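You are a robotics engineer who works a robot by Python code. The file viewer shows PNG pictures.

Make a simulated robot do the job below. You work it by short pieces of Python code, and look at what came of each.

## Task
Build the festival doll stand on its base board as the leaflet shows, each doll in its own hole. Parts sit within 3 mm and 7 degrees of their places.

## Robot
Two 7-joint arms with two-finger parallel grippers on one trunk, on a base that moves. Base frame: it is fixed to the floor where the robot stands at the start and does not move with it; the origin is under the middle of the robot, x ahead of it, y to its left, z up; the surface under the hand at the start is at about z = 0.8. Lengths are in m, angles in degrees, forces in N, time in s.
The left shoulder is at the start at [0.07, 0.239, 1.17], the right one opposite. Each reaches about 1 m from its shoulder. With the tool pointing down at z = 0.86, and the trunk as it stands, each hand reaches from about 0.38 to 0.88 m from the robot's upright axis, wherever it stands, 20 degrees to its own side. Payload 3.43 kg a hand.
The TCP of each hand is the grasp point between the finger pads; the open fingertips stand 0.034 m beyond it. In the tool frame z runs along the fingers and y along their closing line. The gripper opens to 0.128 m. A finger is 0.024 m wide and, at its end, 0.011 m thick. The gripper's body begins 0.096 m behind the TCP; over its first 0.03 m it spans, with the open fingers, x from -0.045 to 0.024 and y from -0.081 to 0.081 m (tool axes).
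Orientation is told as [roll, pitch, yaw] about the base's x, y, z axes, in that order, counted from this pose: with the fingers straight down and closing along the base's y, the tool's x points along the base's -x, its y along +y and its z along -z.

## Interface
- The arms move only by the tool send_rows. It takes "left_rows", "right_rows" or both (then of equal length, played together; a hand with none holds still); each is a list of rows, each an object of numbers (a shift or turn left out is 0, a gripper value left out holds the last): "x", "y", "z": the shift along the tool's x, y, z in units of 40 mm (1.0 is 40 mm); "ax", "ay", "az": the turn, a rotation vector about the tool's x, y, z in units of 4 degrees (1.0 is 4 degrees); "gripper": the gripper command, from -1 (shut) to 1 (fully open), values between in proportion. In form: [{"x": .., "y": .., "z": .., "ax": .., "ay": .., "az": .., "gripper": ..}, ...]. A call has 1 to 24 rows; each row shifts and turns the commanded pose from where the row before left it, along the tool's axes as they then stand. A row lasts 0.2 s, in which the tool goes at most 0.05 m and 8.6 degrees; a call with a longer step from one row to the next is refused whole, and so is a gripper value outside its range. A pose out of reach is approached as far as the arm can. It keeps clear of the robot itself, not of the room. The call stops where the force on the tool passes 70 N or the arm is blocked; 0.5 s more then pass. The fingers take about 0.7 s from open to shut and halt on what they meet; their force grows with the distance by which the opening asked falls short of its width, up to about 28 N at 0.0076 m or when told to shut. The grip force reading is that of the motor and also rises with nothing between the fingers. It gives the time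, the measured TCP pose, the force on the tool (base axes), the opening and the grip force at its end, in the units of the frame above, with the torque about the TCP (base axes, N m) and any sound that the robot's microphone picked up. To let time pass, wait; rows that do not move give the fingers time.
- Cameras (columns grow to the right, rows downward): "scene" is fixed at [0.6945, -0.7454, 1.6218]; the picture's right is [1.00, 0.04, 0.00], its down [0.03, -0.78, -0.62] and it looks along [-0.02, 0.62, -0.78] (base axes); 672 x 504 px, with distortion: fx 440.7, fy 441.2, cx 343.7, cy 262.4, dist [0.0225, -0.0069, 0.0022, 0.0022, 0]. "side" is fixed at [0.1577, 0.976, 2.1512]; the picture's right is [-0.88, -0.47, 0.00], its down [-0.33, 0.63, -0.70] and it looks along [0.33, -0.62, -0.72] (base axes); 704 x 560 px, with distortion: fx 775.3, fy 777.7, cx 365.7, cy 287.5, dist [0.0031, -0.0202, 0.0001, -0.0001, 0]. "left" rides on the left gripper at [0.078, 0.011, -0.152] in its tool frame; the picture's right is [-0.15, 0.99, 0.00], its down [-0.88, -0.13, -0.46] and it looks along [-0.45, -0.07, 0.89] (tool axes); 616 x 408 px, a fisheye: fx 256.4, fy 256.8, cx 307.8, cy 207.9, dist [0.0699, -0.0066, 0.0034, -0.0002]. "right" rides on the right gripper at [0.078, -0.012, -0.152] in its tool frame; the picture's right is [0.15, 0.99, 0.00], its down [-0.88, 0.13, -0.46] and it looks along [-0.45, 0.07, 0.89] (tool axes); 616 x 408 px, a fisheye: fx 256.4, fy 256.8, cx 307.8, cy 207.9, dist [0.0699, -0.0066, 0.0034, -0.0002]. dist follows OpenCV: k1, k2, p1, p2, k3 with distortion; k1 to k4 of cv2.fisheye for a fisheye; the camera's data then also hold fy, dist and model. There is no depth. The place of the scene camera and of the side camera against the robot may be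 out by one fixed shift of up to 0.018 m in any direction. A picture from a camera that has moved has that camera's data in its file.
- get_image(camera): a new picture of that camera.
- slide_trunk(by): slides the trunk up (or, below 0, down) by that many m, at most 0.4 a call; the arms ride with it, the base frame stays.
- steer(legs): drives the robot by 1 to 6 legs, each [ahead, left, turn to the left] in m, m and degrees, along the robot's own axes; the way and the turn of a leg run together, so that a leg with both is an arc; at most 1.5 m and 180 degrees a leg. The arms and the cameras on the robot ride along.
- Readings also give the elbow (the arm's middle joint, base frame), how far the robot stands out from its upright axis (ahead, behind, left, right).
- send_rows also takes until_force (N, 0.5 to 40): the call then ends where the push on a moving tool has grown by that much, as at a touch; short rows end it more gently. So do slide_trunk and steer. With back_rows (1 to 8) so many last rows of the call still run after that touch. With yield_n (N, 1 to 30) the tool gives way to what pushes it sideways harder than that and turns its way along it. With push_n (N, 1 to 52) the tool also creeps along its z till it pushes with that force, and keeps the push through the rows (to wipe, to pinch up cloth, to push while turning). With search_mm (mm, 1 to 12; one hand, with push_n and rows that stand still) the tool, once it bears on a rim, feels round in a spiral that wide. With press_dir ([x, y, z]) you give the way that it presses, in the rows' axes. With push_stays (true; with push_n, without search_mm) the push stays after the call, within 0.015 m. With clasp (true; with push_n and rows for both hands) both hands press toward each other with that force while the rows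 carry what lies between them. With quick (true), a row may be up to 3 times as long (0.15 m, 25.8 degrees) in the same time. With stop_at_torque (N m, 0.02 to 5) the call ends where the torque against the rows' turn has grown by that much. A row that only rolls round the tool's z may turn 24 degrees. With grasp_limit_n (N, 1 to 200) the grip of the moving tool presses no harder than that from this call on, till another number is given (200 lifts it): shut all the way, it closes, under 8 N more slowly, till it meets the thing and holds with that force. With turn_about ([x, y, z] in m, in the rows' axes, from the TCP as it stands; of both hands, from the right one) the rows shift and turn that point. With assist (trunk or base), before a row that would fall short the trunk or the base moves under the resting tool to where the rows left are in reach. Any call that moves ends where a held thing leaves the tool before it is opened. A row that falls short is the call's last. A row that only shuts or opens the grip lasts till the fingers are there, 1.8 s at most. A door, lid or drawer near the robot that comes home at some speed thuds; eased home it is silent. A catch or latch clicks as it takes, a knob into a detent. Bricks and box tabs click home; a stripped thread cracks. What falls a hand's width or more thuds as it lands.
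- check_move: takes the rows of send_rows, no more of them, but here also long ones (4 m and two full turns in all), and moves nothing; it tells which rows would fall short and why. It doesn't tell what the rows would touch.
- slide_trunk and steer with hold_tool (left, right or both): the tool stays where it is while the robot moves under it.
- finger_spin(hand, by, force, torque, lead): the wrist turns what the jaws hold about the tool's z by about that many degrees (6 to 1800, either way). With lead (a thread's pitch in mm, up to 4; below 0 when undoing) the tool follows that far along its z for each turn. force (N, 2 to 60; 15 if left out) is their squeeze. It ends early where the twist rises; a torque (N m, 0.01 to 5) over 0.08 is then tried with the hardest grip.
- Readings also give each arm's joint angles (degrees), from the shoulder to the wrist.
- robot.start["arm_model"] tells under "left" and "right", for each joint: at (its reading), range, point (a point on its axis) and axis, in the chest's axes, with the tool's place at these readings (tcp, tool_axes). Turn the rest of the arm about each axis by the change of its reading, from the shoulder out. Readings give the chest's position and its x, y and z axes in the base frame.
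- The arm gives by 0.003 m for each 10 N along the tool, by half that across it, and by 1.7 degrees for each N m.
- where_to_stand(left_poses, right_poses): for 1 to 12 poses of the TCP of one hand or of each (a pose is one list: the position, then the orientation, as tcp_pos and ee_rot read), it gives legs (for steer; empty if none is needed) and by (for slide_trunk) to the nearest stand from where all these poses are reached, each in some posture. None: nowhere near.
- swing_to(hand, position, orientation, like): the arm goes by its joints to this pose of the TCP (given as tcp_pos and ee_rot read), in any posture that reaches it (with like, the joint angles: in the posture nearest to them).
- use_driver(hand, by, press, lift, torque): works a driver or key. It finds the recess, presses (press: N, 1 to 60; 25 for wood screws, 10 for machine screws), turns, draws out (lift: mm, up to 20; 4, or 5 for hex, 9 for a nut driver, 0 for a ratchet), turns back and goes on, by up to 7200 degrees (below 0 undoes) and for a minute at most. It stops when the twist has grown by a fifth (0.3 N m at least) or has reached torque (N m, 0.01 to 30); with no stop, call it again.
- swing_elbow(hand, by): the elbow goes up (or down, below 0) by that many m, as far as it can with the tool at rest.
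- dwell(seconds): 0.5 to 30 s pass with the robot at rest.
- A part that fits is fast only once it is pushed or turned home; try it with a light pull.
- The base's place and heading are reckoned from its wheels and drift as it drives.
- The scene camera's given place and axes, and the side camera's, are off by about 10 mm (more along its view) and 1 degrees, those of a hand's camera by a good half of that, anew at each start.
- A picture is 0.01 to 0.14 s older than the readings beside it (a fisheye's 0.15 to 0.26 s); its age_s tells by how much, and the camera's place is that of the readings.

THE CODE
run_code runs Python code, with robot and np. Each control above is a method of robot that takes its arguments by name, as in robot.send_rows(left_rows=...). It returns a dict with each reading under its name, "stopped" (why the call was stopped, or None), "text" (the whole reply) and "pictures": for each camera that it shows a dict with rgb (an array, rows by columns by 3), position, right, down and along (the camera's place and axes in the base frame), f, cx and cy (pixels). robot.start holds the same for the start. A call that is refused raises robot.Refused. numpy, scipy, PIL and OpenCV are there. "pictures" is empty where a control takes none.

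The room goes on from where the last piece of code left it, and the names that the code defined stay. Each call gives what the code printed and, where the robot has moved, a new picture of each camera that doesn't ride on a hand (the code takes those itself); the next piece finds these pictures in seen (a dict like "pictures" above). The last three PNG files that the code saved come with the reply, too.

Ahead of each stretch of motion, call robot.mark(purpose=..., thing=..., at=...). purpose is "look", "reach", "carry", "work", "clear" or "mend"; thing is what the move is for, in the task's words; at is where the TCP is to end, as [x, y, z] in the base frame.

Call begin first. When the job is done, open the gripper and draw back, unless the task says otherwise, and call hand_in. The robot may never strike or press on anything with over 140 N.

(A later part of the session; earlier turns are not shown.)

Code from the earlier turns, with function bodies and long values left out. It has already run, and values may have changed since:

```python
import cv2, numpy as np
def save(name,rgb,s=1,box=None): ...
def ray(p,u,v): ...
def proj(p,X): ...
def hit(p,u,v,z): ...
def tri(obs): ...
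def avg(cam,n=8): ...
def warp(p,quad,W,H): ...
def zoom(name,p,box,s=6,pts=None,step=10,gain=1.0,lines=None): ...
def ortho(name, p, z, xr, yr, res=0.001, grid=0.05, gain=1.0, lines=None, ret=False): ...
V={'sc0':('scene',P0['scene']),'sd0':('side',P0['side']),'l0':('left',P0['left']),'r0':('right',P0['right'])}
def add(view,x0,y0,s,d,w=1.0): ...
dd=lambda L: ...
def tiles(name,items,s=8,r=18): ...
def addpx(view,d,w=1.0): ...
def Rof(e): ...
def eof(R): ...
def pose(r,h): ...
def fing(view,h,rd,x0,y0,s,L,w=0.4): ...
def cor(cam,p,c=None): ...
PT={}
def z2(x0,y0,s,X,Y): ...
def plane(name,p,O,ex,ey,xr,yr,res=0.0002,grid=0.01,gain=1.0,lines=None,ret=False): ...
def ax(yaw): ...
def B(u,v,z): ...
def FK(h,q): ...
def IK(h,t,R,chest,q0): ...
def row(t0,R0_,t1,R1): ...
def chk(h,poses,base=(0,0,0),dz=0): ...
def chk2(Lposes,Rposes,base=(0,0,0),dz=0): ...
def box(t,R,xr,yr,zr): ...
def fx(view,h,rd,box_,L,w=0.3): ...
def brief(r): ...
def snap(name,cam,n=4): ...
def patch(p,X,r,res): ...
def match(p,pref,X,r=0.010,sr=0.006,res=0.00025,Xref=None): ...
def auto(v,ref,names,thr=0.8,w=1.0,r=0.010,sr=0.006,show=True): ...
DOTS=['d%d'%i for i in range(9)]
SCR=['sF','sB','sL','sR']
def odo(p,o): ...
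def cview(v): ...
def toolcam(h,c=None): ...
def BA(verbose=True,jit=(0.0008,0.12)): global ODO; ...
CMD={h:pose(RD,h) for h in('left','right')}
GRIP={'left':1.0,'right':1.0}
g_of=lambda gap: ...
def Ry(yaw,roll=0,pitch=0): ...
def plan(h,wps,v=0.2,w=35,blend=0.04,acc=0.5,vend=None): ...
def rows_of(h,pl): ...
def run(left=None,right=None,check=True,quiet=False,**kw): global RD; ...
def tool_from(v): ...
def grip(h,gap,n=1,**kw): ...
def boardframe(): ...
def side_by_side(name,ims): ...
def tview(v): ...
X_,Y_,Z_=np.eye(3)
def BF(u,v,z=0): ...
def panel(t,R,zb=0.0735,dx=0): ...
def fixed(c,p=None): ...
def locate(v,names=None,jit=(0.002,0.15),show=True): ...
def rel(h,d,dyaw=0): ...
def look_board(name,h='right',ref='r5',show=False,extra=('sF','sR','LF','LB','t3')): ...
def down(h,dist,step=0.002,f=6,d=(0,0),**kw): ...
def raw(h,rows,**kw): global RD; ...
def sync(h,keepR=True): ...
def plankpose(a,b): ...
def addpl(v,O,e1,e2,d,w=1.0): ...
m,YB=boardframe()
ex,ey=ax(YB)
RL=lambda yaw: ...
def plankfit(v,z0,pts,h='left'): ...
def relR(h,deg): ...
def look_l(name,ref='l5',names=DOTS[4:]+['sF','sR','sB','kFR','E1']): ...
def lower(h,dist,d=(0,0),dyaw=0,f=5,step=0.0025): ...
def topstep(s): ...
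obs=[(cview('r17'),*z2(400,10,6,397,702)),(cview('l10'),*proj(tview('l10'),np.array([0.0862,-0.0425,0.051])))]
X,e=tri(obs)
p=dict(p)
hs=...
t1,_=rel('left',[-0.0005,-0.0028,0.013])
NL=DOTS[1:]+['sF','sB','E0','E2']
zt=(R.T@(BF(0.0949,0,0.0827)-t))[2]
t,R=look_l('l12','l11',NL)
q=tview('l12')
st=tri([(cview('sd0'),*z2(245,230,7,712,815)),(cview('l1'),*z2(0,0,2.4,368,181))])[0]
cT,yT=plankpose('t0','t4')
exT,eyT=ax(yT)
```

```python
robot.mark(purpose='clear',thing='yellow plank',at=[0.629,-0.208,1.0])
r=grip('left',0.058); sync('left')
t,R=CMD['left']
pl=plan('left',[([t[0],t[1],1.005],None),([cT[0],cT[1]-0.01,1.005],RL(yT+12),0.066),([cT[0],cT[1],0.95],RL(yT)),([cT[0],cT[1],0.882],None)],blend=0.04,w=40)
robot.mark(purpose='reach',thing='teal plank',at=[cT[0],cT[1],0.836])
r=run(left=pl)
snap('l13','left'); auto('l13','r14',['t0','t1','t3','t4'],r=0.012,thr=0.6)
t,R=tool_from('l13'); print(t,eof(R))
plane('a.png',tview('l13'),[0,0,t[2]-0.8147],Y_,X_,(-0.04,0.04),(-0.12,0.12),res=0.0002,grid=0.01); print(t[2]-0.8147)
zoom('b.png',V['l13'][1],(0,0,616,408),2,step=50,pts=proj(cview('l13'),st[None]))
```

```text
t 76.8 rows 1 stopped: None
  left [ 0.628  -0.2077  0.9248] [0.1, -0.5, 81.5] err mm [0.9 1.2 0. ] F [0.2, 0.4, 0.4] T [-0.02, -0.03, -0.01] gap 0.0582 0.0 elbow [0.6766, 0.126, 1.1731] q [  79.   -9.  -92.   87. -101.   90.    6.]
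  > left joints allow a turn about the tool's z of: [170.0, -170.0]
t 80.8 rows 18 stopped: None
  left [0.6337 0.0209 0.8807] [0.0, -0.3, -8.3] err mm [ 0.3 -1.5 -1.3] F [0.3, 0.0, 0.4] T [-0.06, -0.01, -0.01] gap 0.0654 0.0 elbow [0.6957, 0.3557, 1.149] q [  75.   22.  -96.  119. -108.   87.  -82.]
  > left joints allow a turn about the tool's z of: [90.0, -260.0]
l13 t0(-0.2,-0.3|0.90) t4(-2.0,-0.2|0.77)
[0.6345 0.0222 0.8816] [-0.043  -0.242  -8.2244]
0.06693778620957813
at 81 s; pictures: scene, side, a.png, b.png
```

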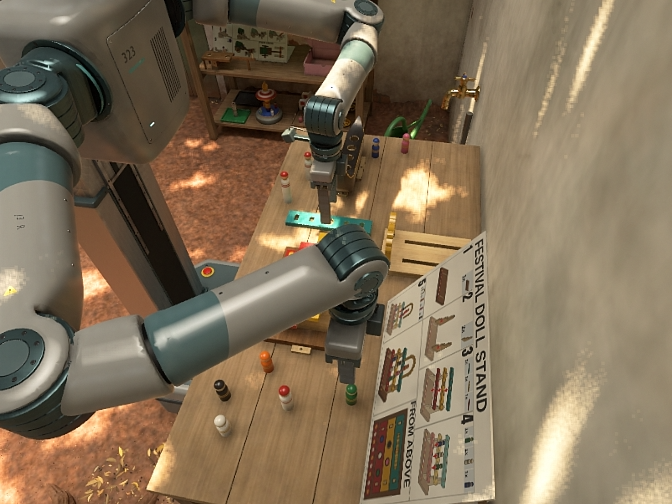

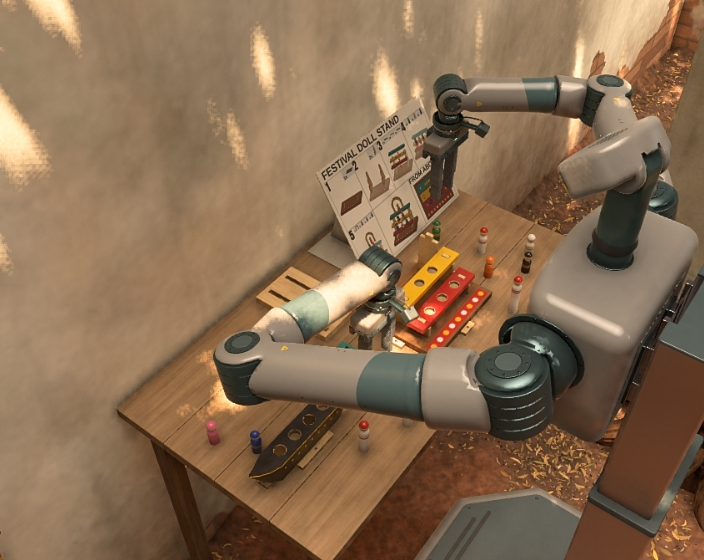

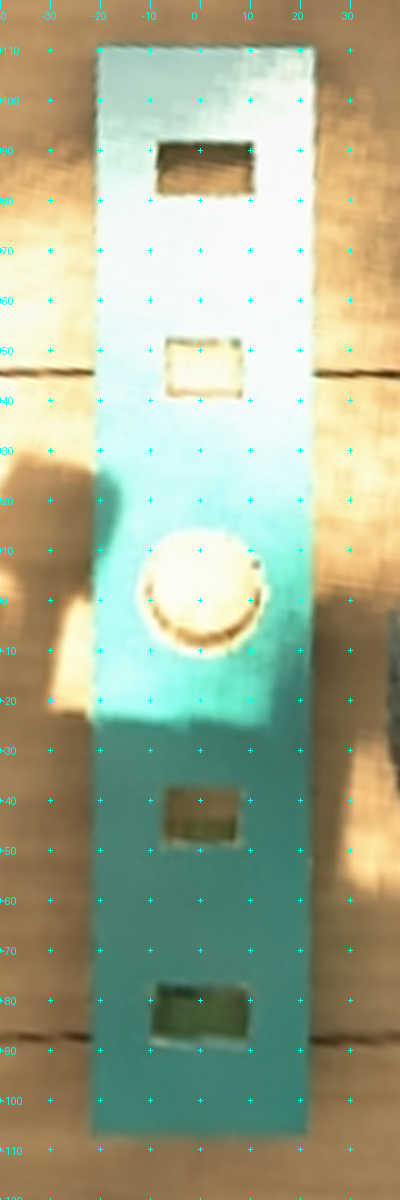

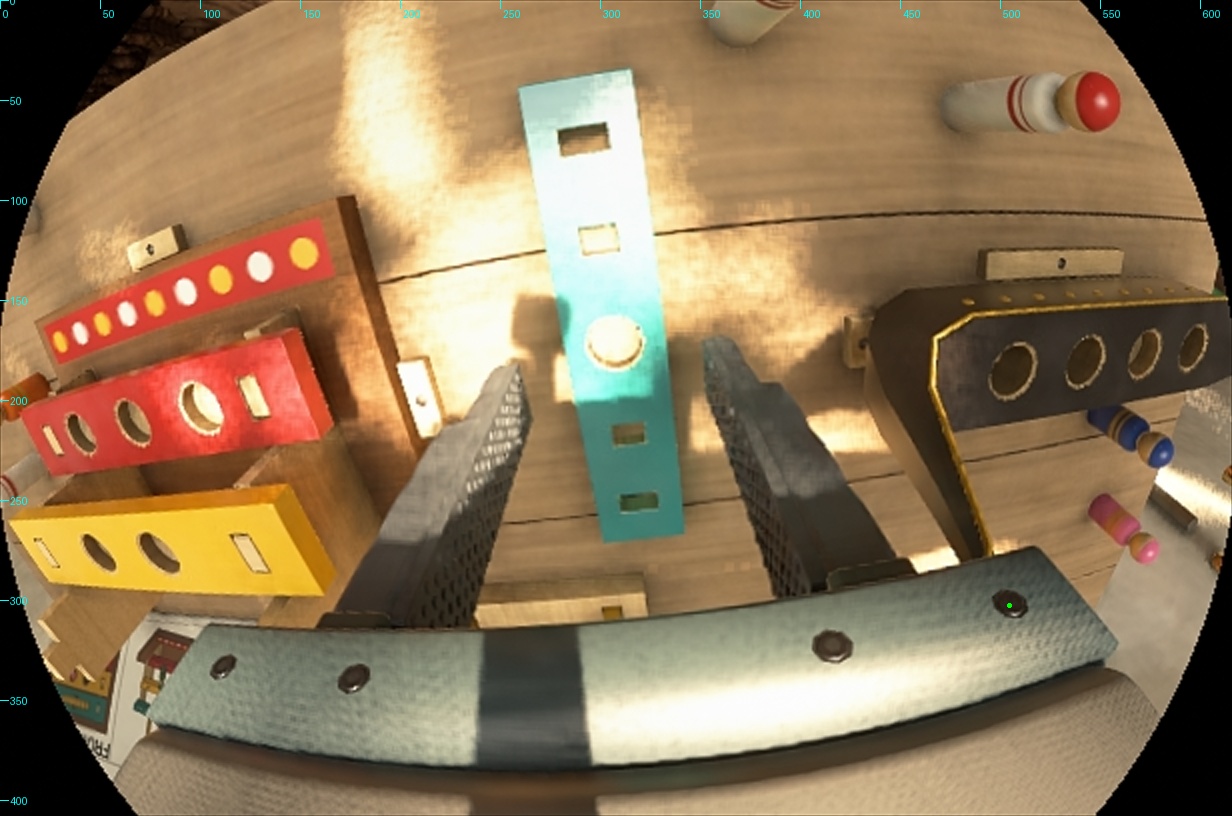

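```python
t1,_=rel('left',[0.0016,0.0005,0]); t1[2]=0.8372
r=run(left=plan('left',[(t1,relR('left',0.35),0.06)],v=0.1))
snap('l14','left')
plane('a.png',tview('l14'),[0,0,0.022],Y_,X_,(-0.04,0.04),(-0.12,0.12),res=0.0002,grid=0.01)
```

```text
t 82.2 rows 4 stopped: None
  left [0.6323 0.0228 0.8364] [0.1, -0.1, -8.9] err mm [ 0.4 -0.4 -0.8] F [0.2, 0.7, -0.9] T [0.0, 0.01, 0.0] gap 0.0605 0.0 elbow [0.6865, 0.353, 1.1218] q [  72.   22.  -99.  116. -112.   84.  -83.]
  > left joints allow a turn about the tool's z of: [90.0, -270.0]
at 82 s; pictures: scene, side, a.png
```

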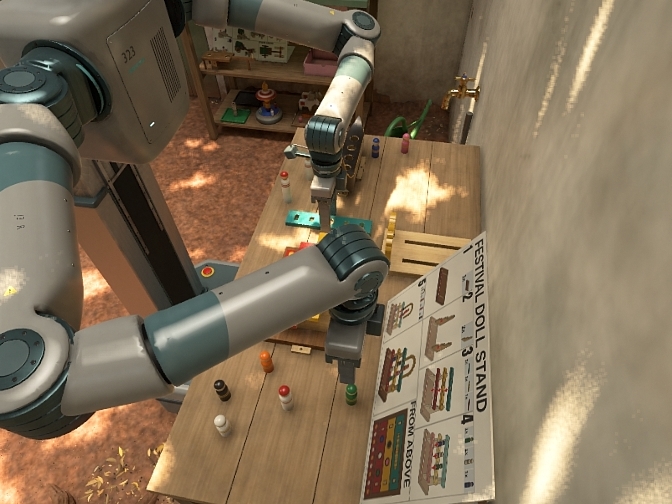

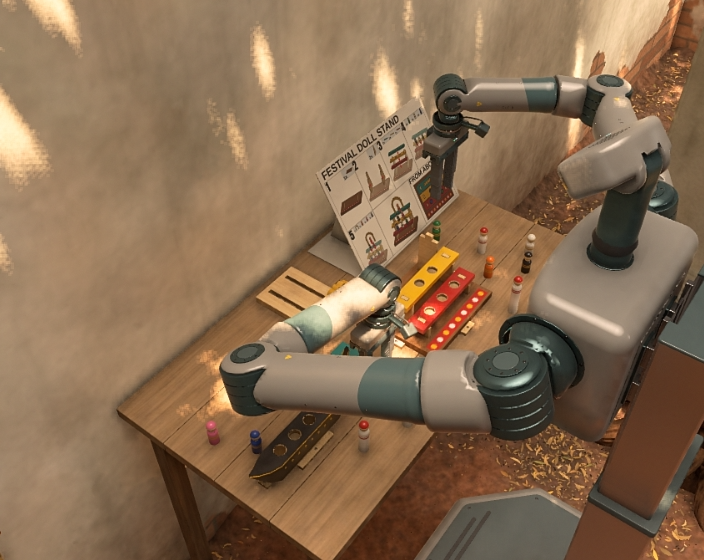

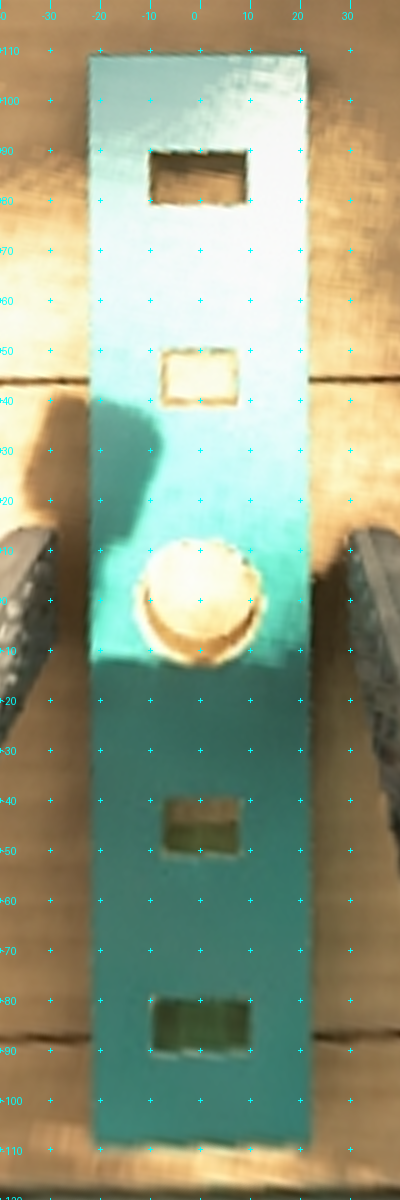

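```python
r=grip('left',None)
t,R=CMD['left']; tgt=BF(0.143,0); hov=BF(0.1425,0)
robot.mark(purpose='carry',thing='teal plank',at=[tgt[0],tgt[1],0.966])
if abs(r['left_finger_gap']-0.043)<0.004:
    r=run(left=plan('left',[([t[0],t[1]-0.004,1.015],None),([0.645,-0.04,1.03],RL(yT+12)),([hov[0],hov[1]+0.005,1.025],RL(YB+88)),([hov[0],hov[1],0.991],RL(YB+89.9))],blend=0.03,w=40))
    snap('l15','left')
    zoom('a.png',V['l15'][1],(0,0,616,408),2.4,pts=proj(cview('l15'),np.array([PT[k] for k in DOTS+SCR+['E0','E1','E2','kFR']])),step=50)
    plane('b.png',tview('l15'),[0,0,0.022],Y_,X_,(-0.04,0.04),(-0.12,0.12),res=0.0002,grid=0.01)
    snap('r21','right'); p=dict(cview('r17')); p['rgb']=V['r21'][1]['rgb']; R21=p
    zoom('c.png',p,(430,60,616,260),6)
```

```text
t 83.3 rows 1 stopped: None
  left [0.6318 0.0228 0.8364] [0.4, -0.2, -8.9] err mm [-0.1 -0.4 -0.8] F [-0.3, 0.3, -0.1] T [-0.04, -0.06, 0.01] gap 0.0433 27.7 elbow [0.6853, 0.3521, 1.1212] q [  72.   22.  -99.  116. -113.   84.  -83.]
  > left joints allow a turn about the tool's z of: [90.0, -270.0]
t 87.5 rows 19 stopped: None
  left [ 0.6746 -0.2168  0.9916] [-0.2, -0.1, 80.9] err mm [-1.1 -1.   0.6] F [0.0, -0.4, -1.0] T [0.05, 0.0, -0.01] gap 0.0433 28.2 elbow [0.6859, 0.1255, 1.2229] q [ 85.  -9. -88.  80. -95.  92.  -1.]
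  > left joints allow a turn about the tool's z of: [170.0, -180.0]
at 88 s; pictures: scene, side, a.png, b.png, c.png
```

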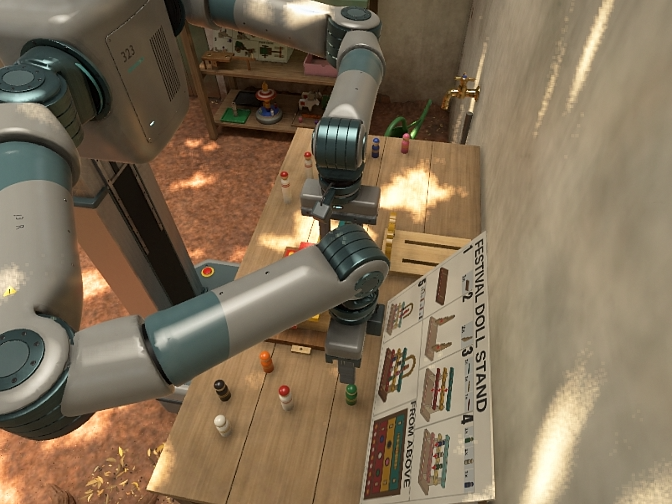

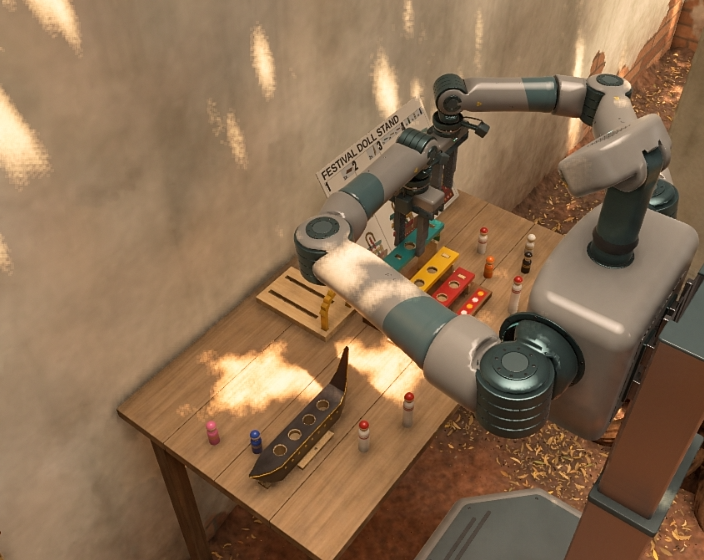

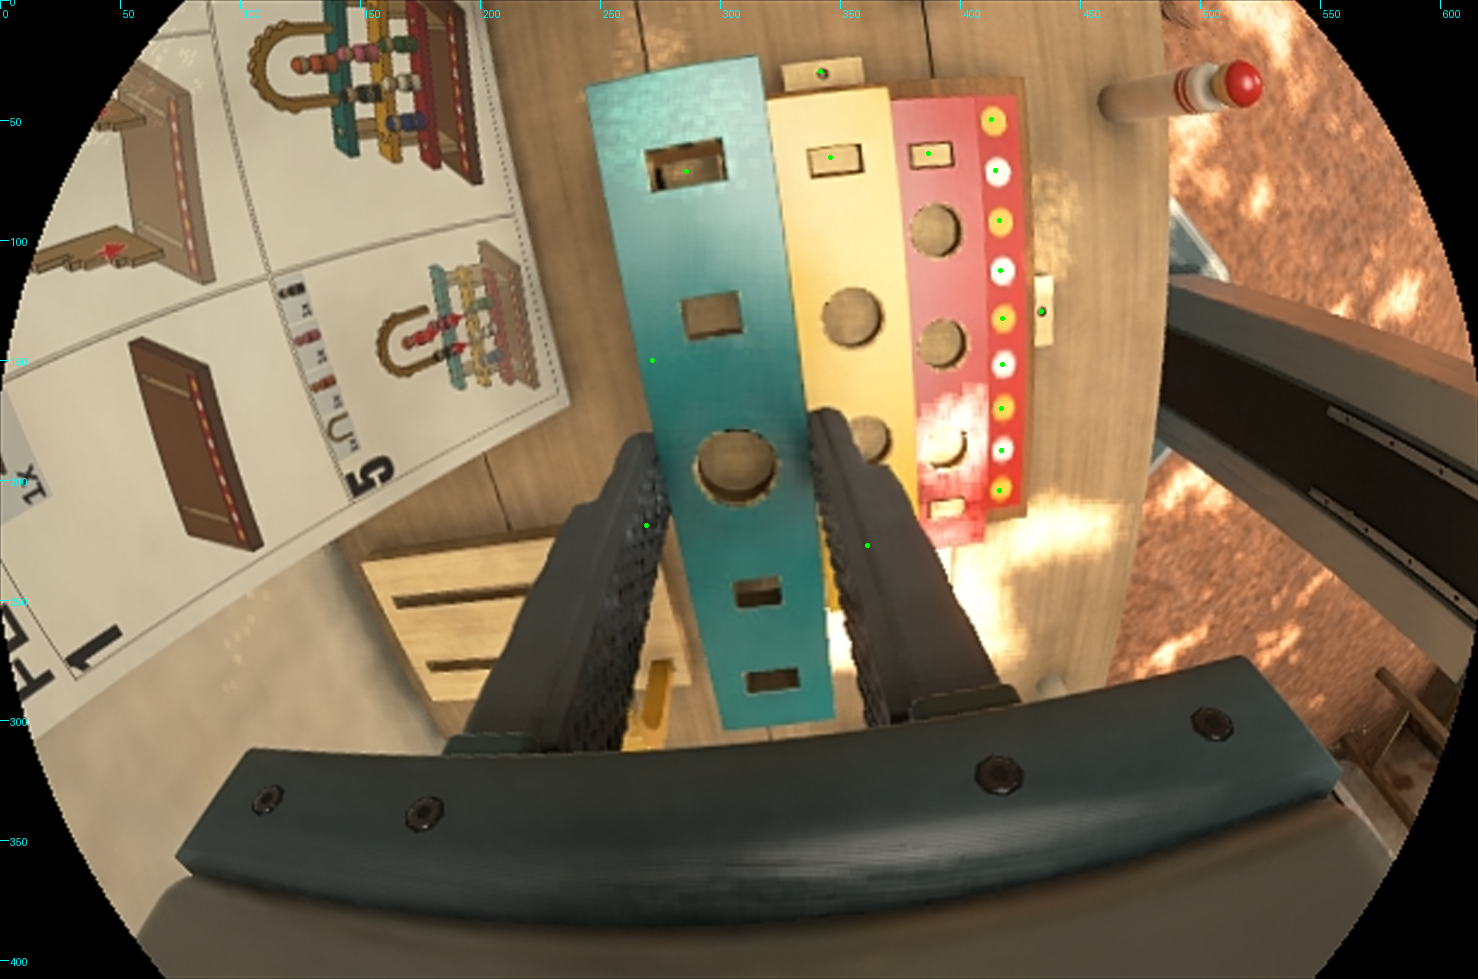

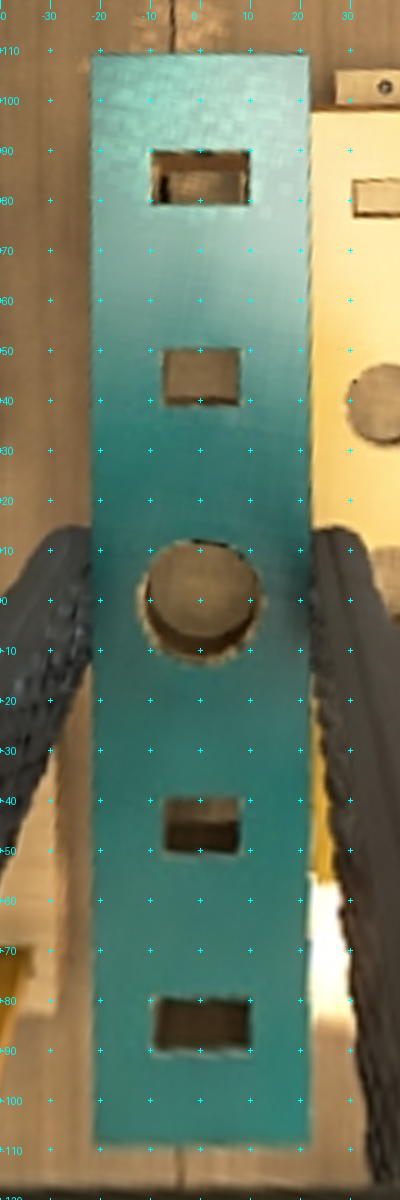

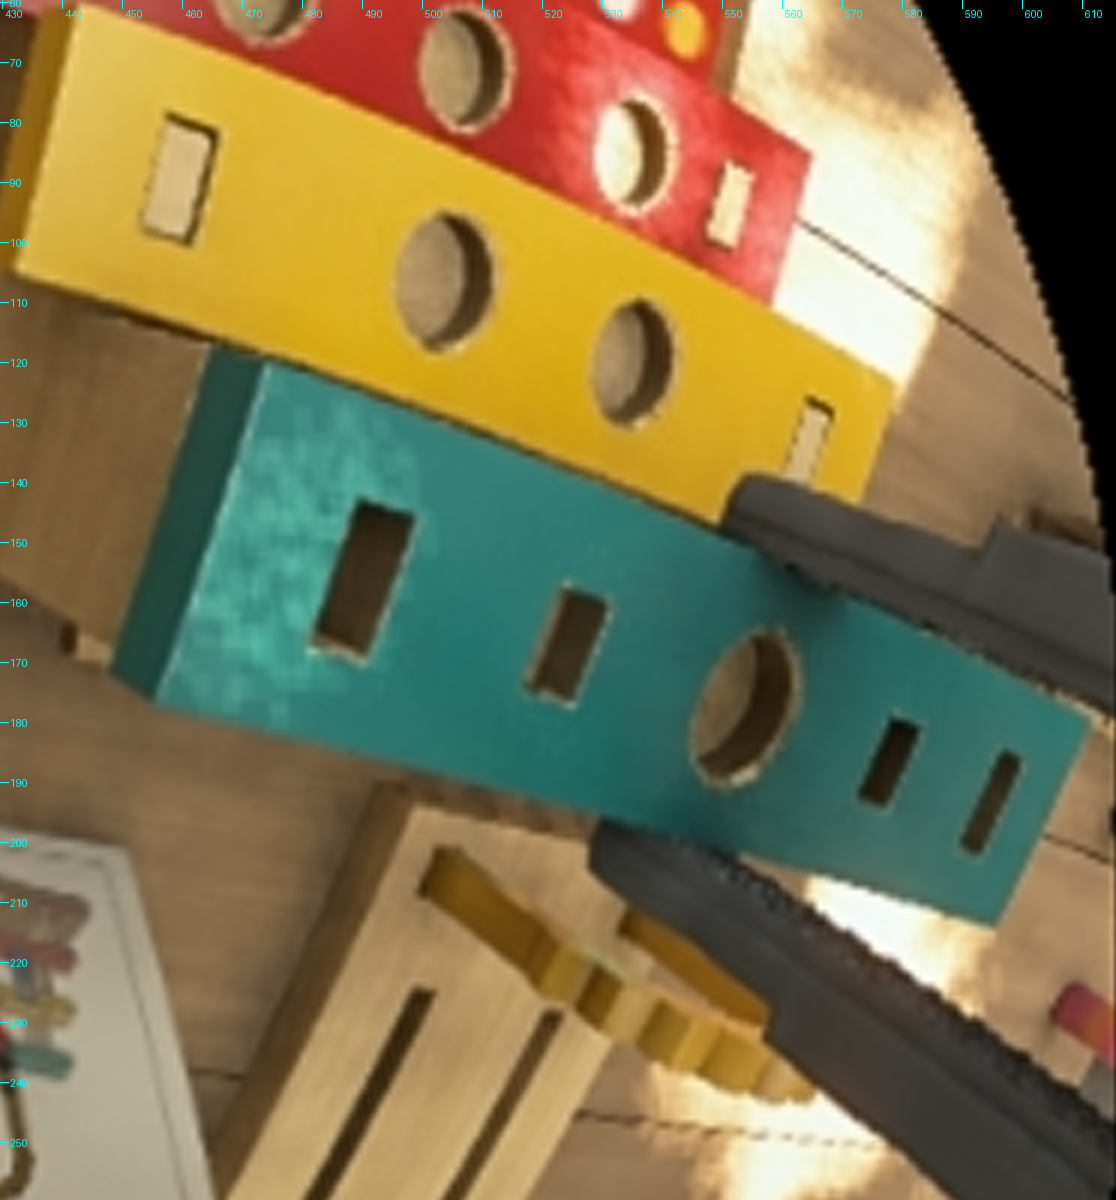

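```python
auto('l15','r5',DOTS[1:]+['sF','sR'],r=0.009,thr=0.7,sr=0.007)
add('l15',0,0,2.4,dict(E0=(931,155),E1=(835,160)),0.6)
t,R=locate('l15'); print(t,eof(R))
for s in(-1,1): print(R.T@(BF(0.1429,0.085*s,0.1227)-t))
pk=plankfit('l15',0.022,{(85,0):(0.1,84.5),(-85,0):(0.4,-84.8),(45,0):(0.2,44.7),(-45,0):(0.2,-45),(0,0):(0.2,-0.3),(110,-22):(-21.8,109.2),(110,22):(22,109.2),(-110,-22):(-21.4,-109),(-110,22):(22.2,-109)})
zt=(R.T@(BF(0.1429,0,0.1227)-t))[2]
plane('a.png',tview('l15'),[0,0,zt],Y_,X_,(-0.02,0.02),(0.07,0.1),res=0.00005,grid=0.005,gain=1.5)
```

```text
l15 d1(-1.0,-0.4|0.97) d2(-1.1,-0.3|0.95) d3(-0.7,-0.2|0.99) d4(-0.7,0.0|0.98) d5(-0.8,0.2|0.99) d6(-0.7,0.3|0.98) d7(-0.7,0.4|0.99) d8(-0.6,0.4|0.98) sF(-0.9,0.0|0.85) sR(-0.6,1.0|0.93)
l15 n 12 rms 0.17 max 0.43 E1 [-2.  -0.  -1.6] [-0.06  0.02  0.17]
[ 0.6759 -0.2174  0.9943] [-0.0239 -0.1003 81.0153]
[ 0.0836 -0.0007  0.0509]
[-0.0864  0.0008  0.0512]
plank c [-0.0006  0.0002  0.0229] yaw -0.06 pitch 0.12 res 0.9
at 88 s; pictures: a.png
```

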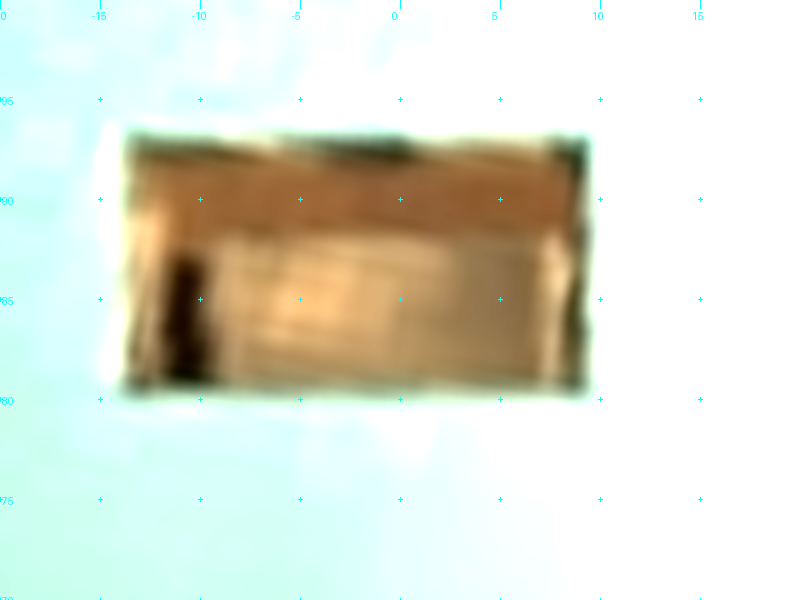

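```python
t1,_=rel('left',[-0.0009,-0.0003,0.0105])
r=run(left=plan('left',[(t1,relR('left',-0.35))],v=0.05))
NL=DOTS[1:]+['sF','sR','E0','E1']
t,R=look_l('l16','l15',NL); print(t,eof(R))
for s in(-1,1): print(R.T@(BF(0.1429,0.085*s,0.1227)-t))
zt=(R.T@(BF(0.1429,0,0.1227)-t))[2]
plane('a.png',tview('l16'),[0,0,zt],Y_,X_,(-0.02,0.02),(0.07,0.1),res=0.00005,grid=0.005,gain=1.5)
```

```text
t 88.4 rows 2 stopped: None
  left [ 0.6754 -0.2162  0.9808] [0.0, -0.1, 81.5] err mm [-0.8 -1.3  0.3] F [-0.5, 0.4, -0.5] T [-0.06, -0.01, -0.02] gap 0.0433 27.7 elbow [0.6848, 0.1221, 1.2159] q [ 85.  -9. -89.  80. -96.  91.  -1.]
  > left joints allow a turn about the tool's z of: [170.0, -180.0]
l16 n 12 rms 0.08 max 0.12 sR [-1.3 -1.  -0.6] [ 0.04 -0.    0.09]
[ 0.6767 -0.2164  0.9819] [-0.0423 -0.135  81.469 ]
[0.0847 0.0007 0.0385]
[-0.0853  0.0008  0.0389]
at 88 s; pictures: scene, side, a.png
```

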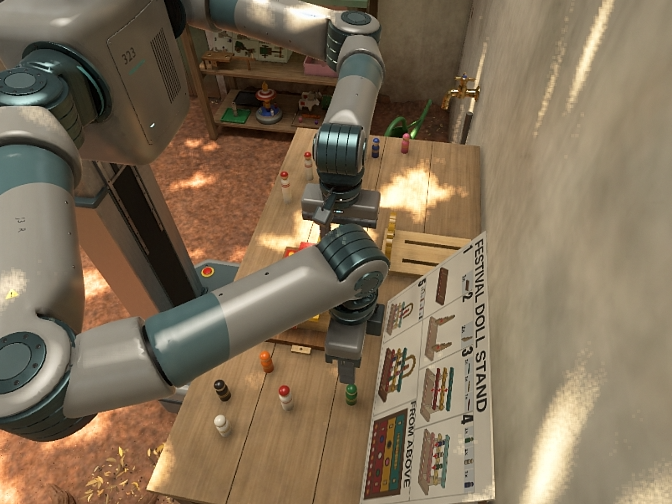

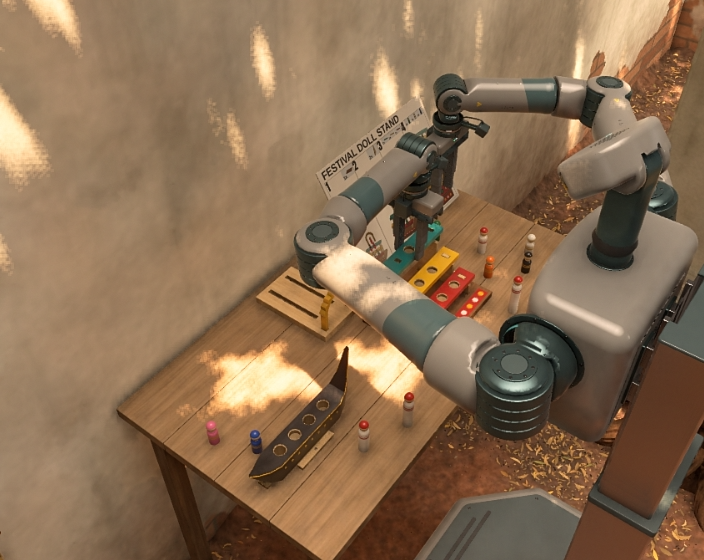

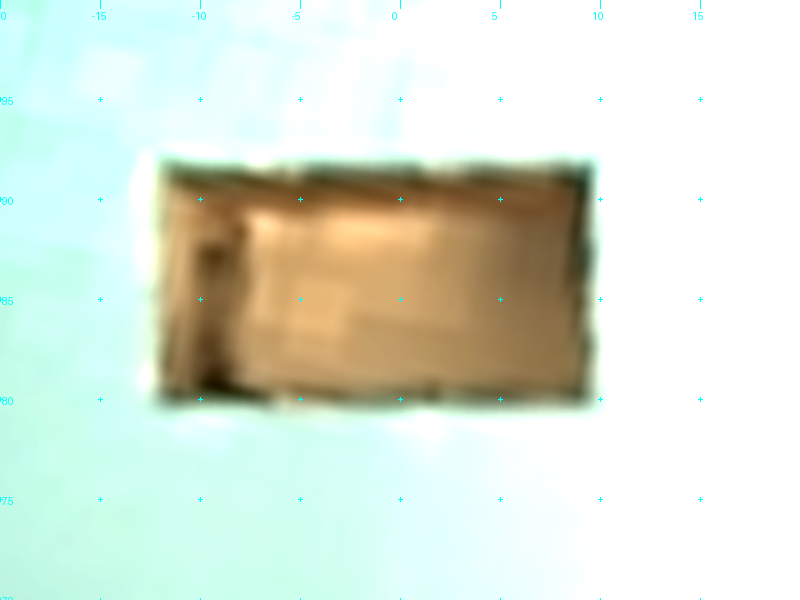

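```python
robot.mark(purpose='work',thing='teal plank',at=[0.676,-0.216,0.966])
r=lower('left',0.023,d=(0.0002,0.0005),f=5)
t,R=look_l('l17','l16',NL); print(t,eof(R))
for s in(-1,1): print(R.T@(BF(0.1429,0.085*s,0.1227)-t))
plane('a.png',tview('l17'),[0,0,0.0229],Y_,X_,(-0.04,0.04),(-0.12,0.12),res=0.0002,grid=0.01)
snap('r22','right'); p=dict(cview('r17')); p['rgb']=V['r22'][1]['rgb']; R22=p
zoom('c.png',p,(410,10,616,230),5)
```

```text
t 90.9 rows 10 stopped: stopped in row 10 (left hand): the force on the tool changed by as much as was asked; the commanded pose now lies on the row's line, as far along as the tool got
  left [ 0.6749 -0.2173  0.9643] [0.1, -0.2, 81.6] err mm [0. 0. 0.] F [-0.2, 0.5, -0.8] T [0.05, 0.03, 0.0] gap 0.0433 27.9 elbow [0.6813, 0.1278, 1.2063] q [ 84.  -9. -90.  80. -97.  90.  -1.]
  > left joints allow a turn about the tool's z of: [170.0, -180.0]
  > stopped in row 10 (left hand): the force on the tool changed by as much as was asked; the commanded pose now lies on the row's line, as far along as the tool got
l17 n 12 rms 0.10 max 0.18 d2 [-0.9 -0.9  1.1] [ 0.1  -0.1  -0.01]
[ 0.6761 -0.2172  0.9658] [-0.0586 -0.1316 81.5802]
[0.0838 0.0003 0.0224]
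[-0.0862  0.      0.0228]
at 91 s; pictures: scene, side, a.png, c.png
```

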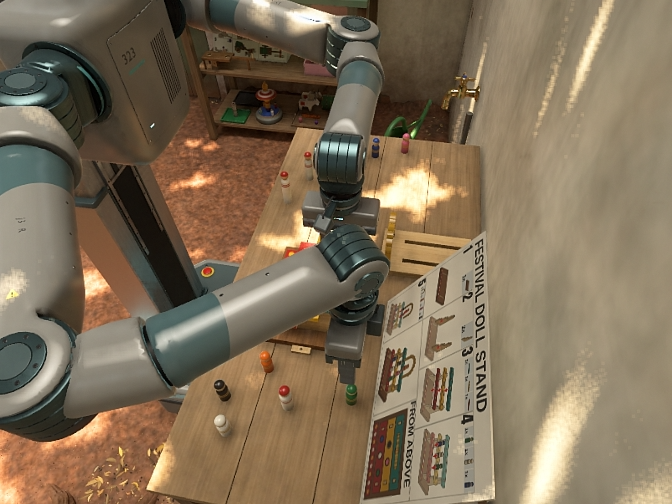

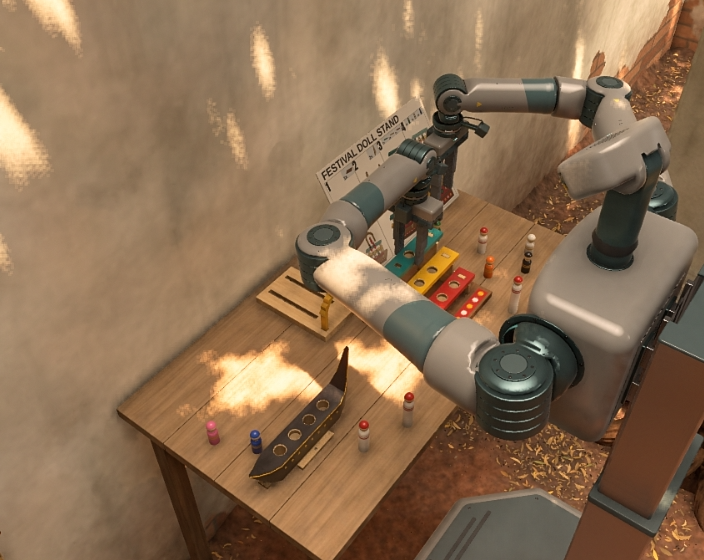

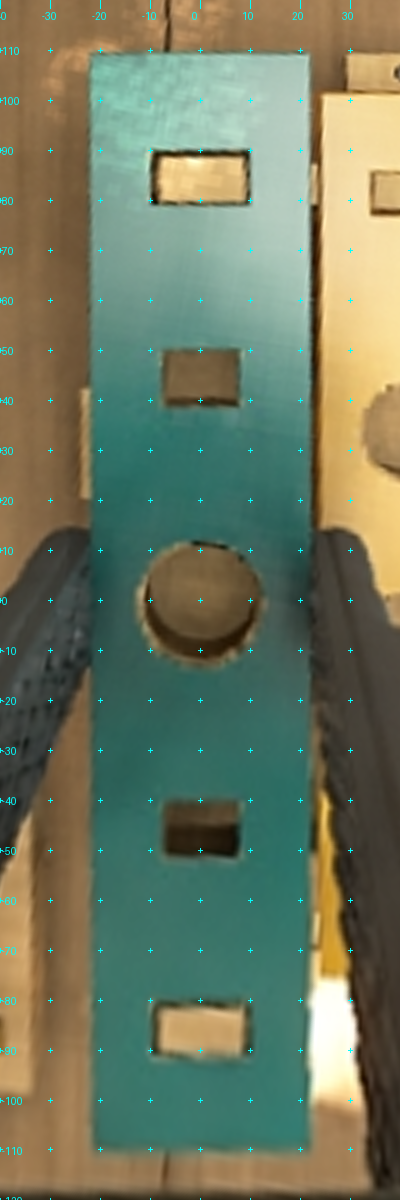

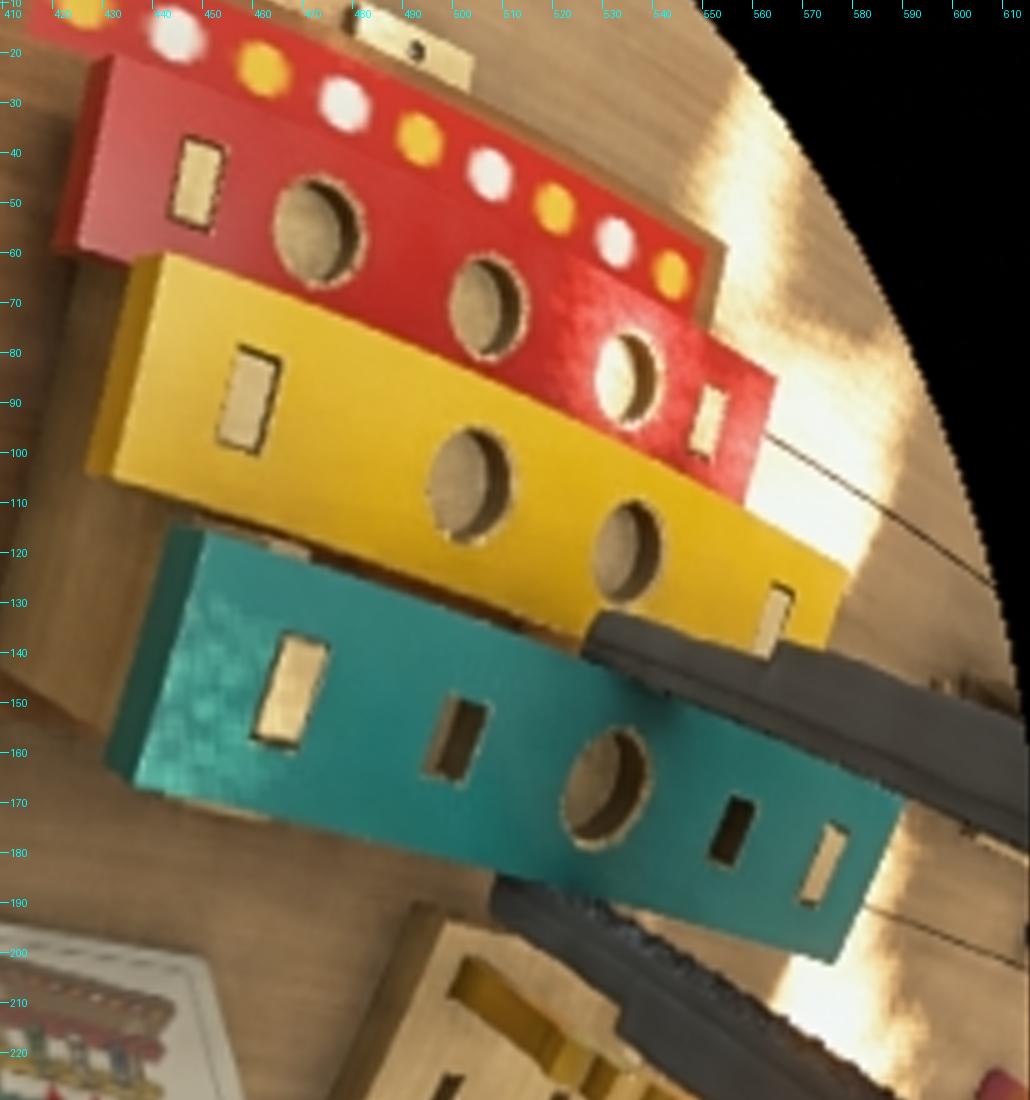

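```python
g=PT['green']; bl=PT['blue']; print(g,bl,match(R22,cview('r17'),g,r=0.015))
robot.mark(purpose='clear',thing='teal plank',at=[0.676,-0.217,1.02])
r=grip('left',0.058); sync('left')
t,R=CMD['left']
pL=plan('left',[([t[0],t[1],1.02],None),([0.745,0.12,1.025],RL(20),0.045),([bl[0],bl[1],1.0],RL(-8.5)),([bl[0],bl[1],0.92],None)],blend=0.04,w=40)
sync('right')
pR=plan('right',[([g[0]-0.002,g[1],0.93],None),([g[0]-0.001,g[1],0.860],None)],v=0.12)
robot.mark(purpose='reach',thing='green doll',at=[g[0],g[1],0.858])
r=run(left=pL,right=[(*CMD['right'],GRIP['right'])]*max(0,len(pL)-len(pR))+pR)
snap('r23','right'); snap('l18','left')
t,R=tool_from('r23'); print(t,R.T@(g-t))
zoom('a.png',V['r23'][1],(230,110,390,290),6,gain=1.5)
zoom('b.png',V['l18'][1],(150,60,470,300),4,gain=1.2,step=20,pts=proj(cview('l18'),np.array([bl,PT['pink']])))
```

```text
[ 0.7005 -0.4386  0.8574] [0.7556 0.3062 0.8569] (array([ 0.7005, -0.4387,  0.8574]), np.float32(0.99331284))
t 91.6 rows 1 stopped: None
  left [ 0.6747 -0.2174  0.9642] [0.1, -0.2, 81.6] err mm [-0.2 -0.1 -0.1] F [-0.3, -0.2, -0.6] T [0.02, 0.0, 0.03] gap 0.0583 0.0 elbow [0.6822, 0.123, 1.2091] q [ 84.  -9. -90.  80. -96.  90.  -1.]
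  > left joints allow a turn about the tool's z of: [170.0, -180.0]
t 96.7 rows 19 stopped: None
  left [0.758  0.3065 0.9211] [-0.1, -0.4, -8.7] err mm [2.4 0.3 1.1] F [0.9, 0.0, 0.5] T [-0.01, 0.0, -0.02] gap 0.0448 0.0 elbow [0.5739, 0.5923, 1.2034] q [  78.   59.  -89.  114. -100.   84. -125.]
  right [ 0.7002 -0.4385  0.8612] [-0.1, 0.0, -8.3] err mm [0.7 0.1 1.2] F [0.5, -1.0, 0.2] T [-0.02, 0.01, -0.02] gap 0.0446 0.1 elbow [0.3915, -0.5736, 1.1655] q [  68.   59.  -82.   97. -103.   80. -142.]
  > left joints allow a turn about the tool's z of: [40.0, -300.0]
  > right joints allow a turn about the tool's z of: [320.0, -30.0]
[ 0.6996 -0.439   0.8613] [-0.0008  0.0005  0.0038]
at 97 s; pictures: scene, side, a.png, b.png
```

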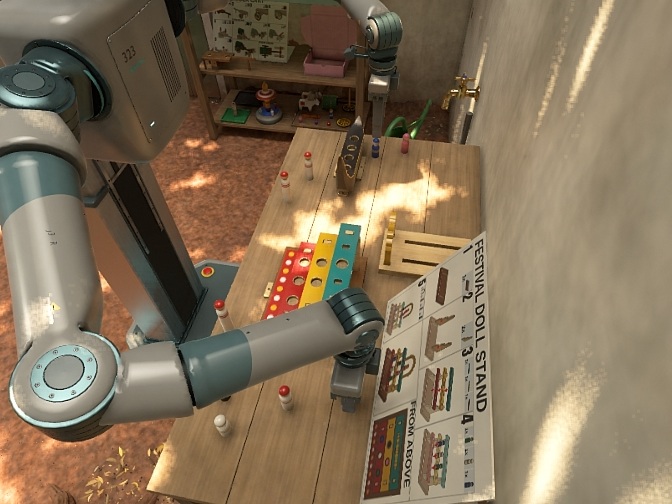

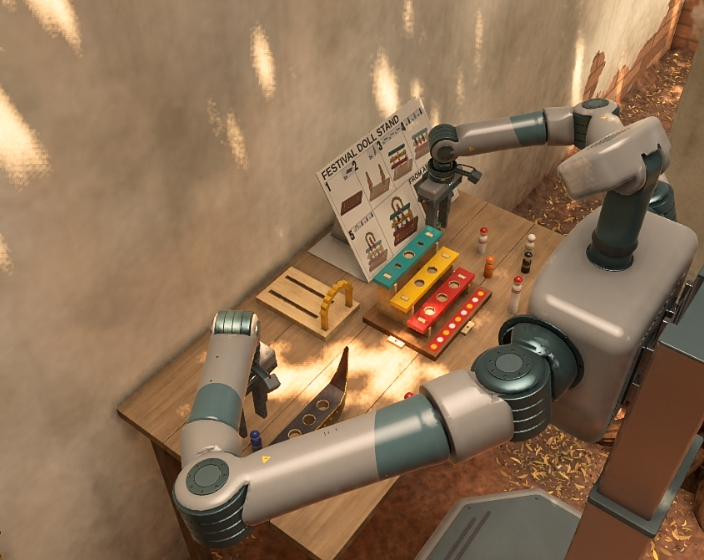

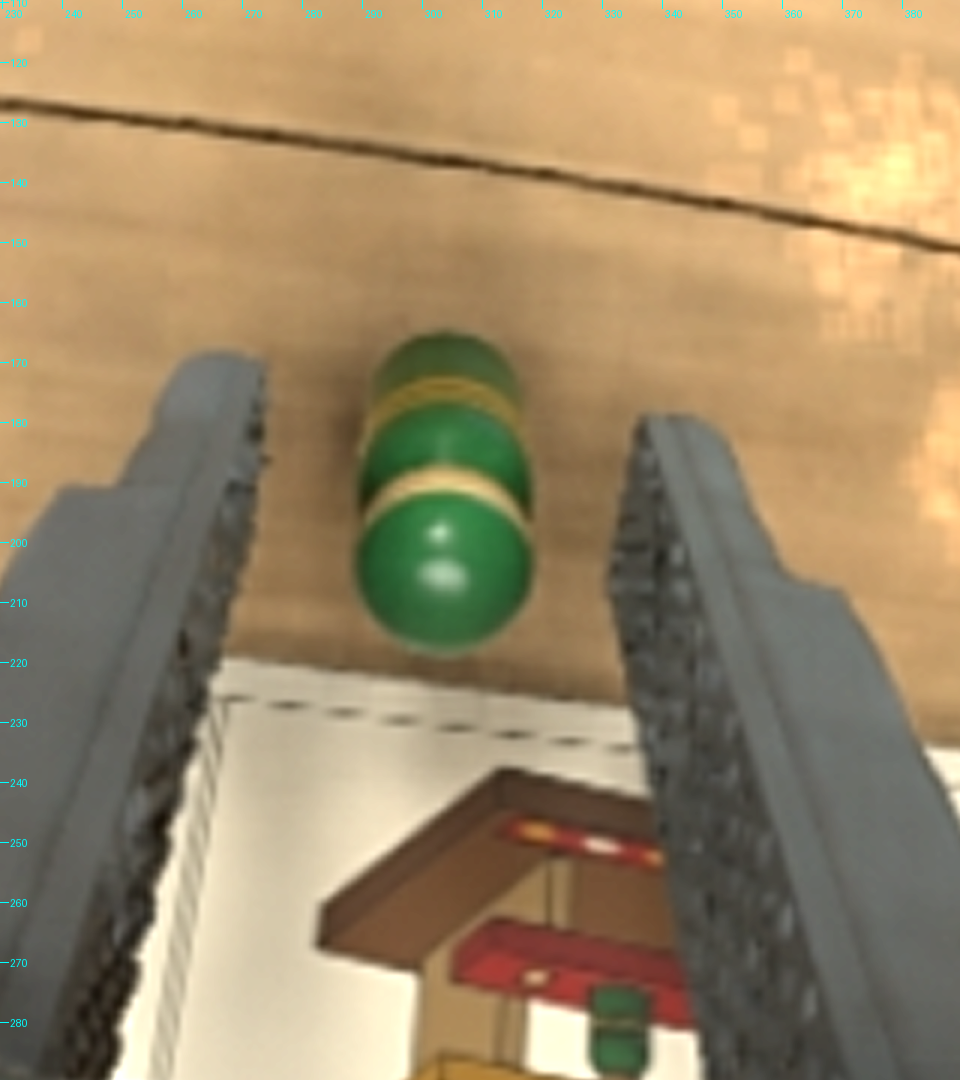

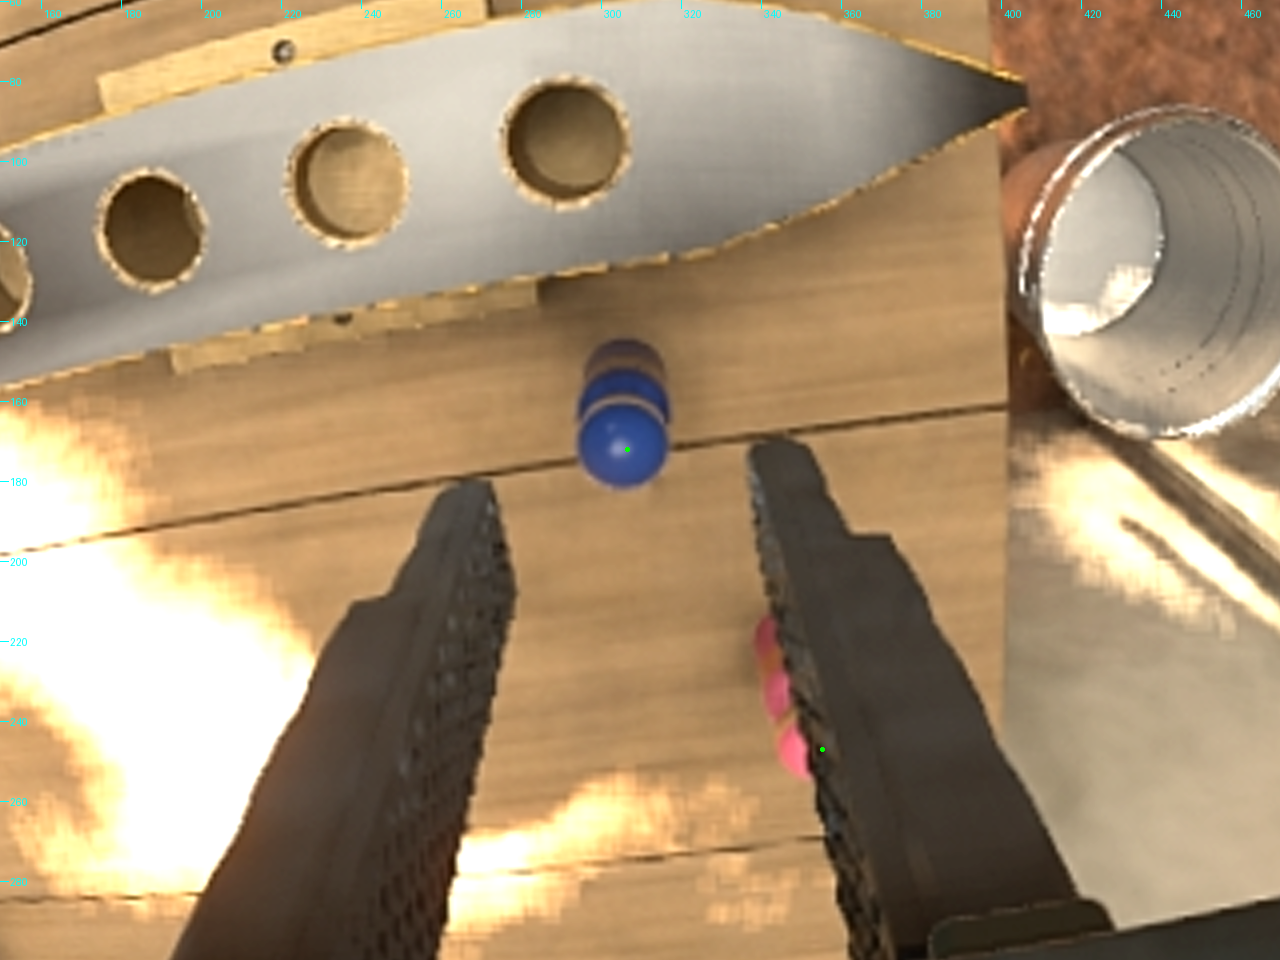

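```python
def dollview(name,v,zb,gain=1.6):
    q=tview(v); th=np.linspace(0,2*np.pi,60)
    ims=[plane(None,q,[0,0,z],Y_,X_,(-0.02,0.02),(-0.02,0.02),res=0.0001,grid=0.005,gain=gain,lines=[np.c_[np.cos(th),np.sin(th)]*rr]) for z,rr in((zb,0.0105),(zb-0.033,0.0105),(zb-0.055,0.010))]
    side_by_side(name,ims)
t,R=tool_from('r23'); dollview('a.png','r23',t[2]-0.801)
t,R=tool_from('l18'); dollview('b.png','l18',t[2]-0.801); print(t)
```

```text
[0.7571 0.306  0.9215]
at 97 s; pictures: a.png, b.png
```

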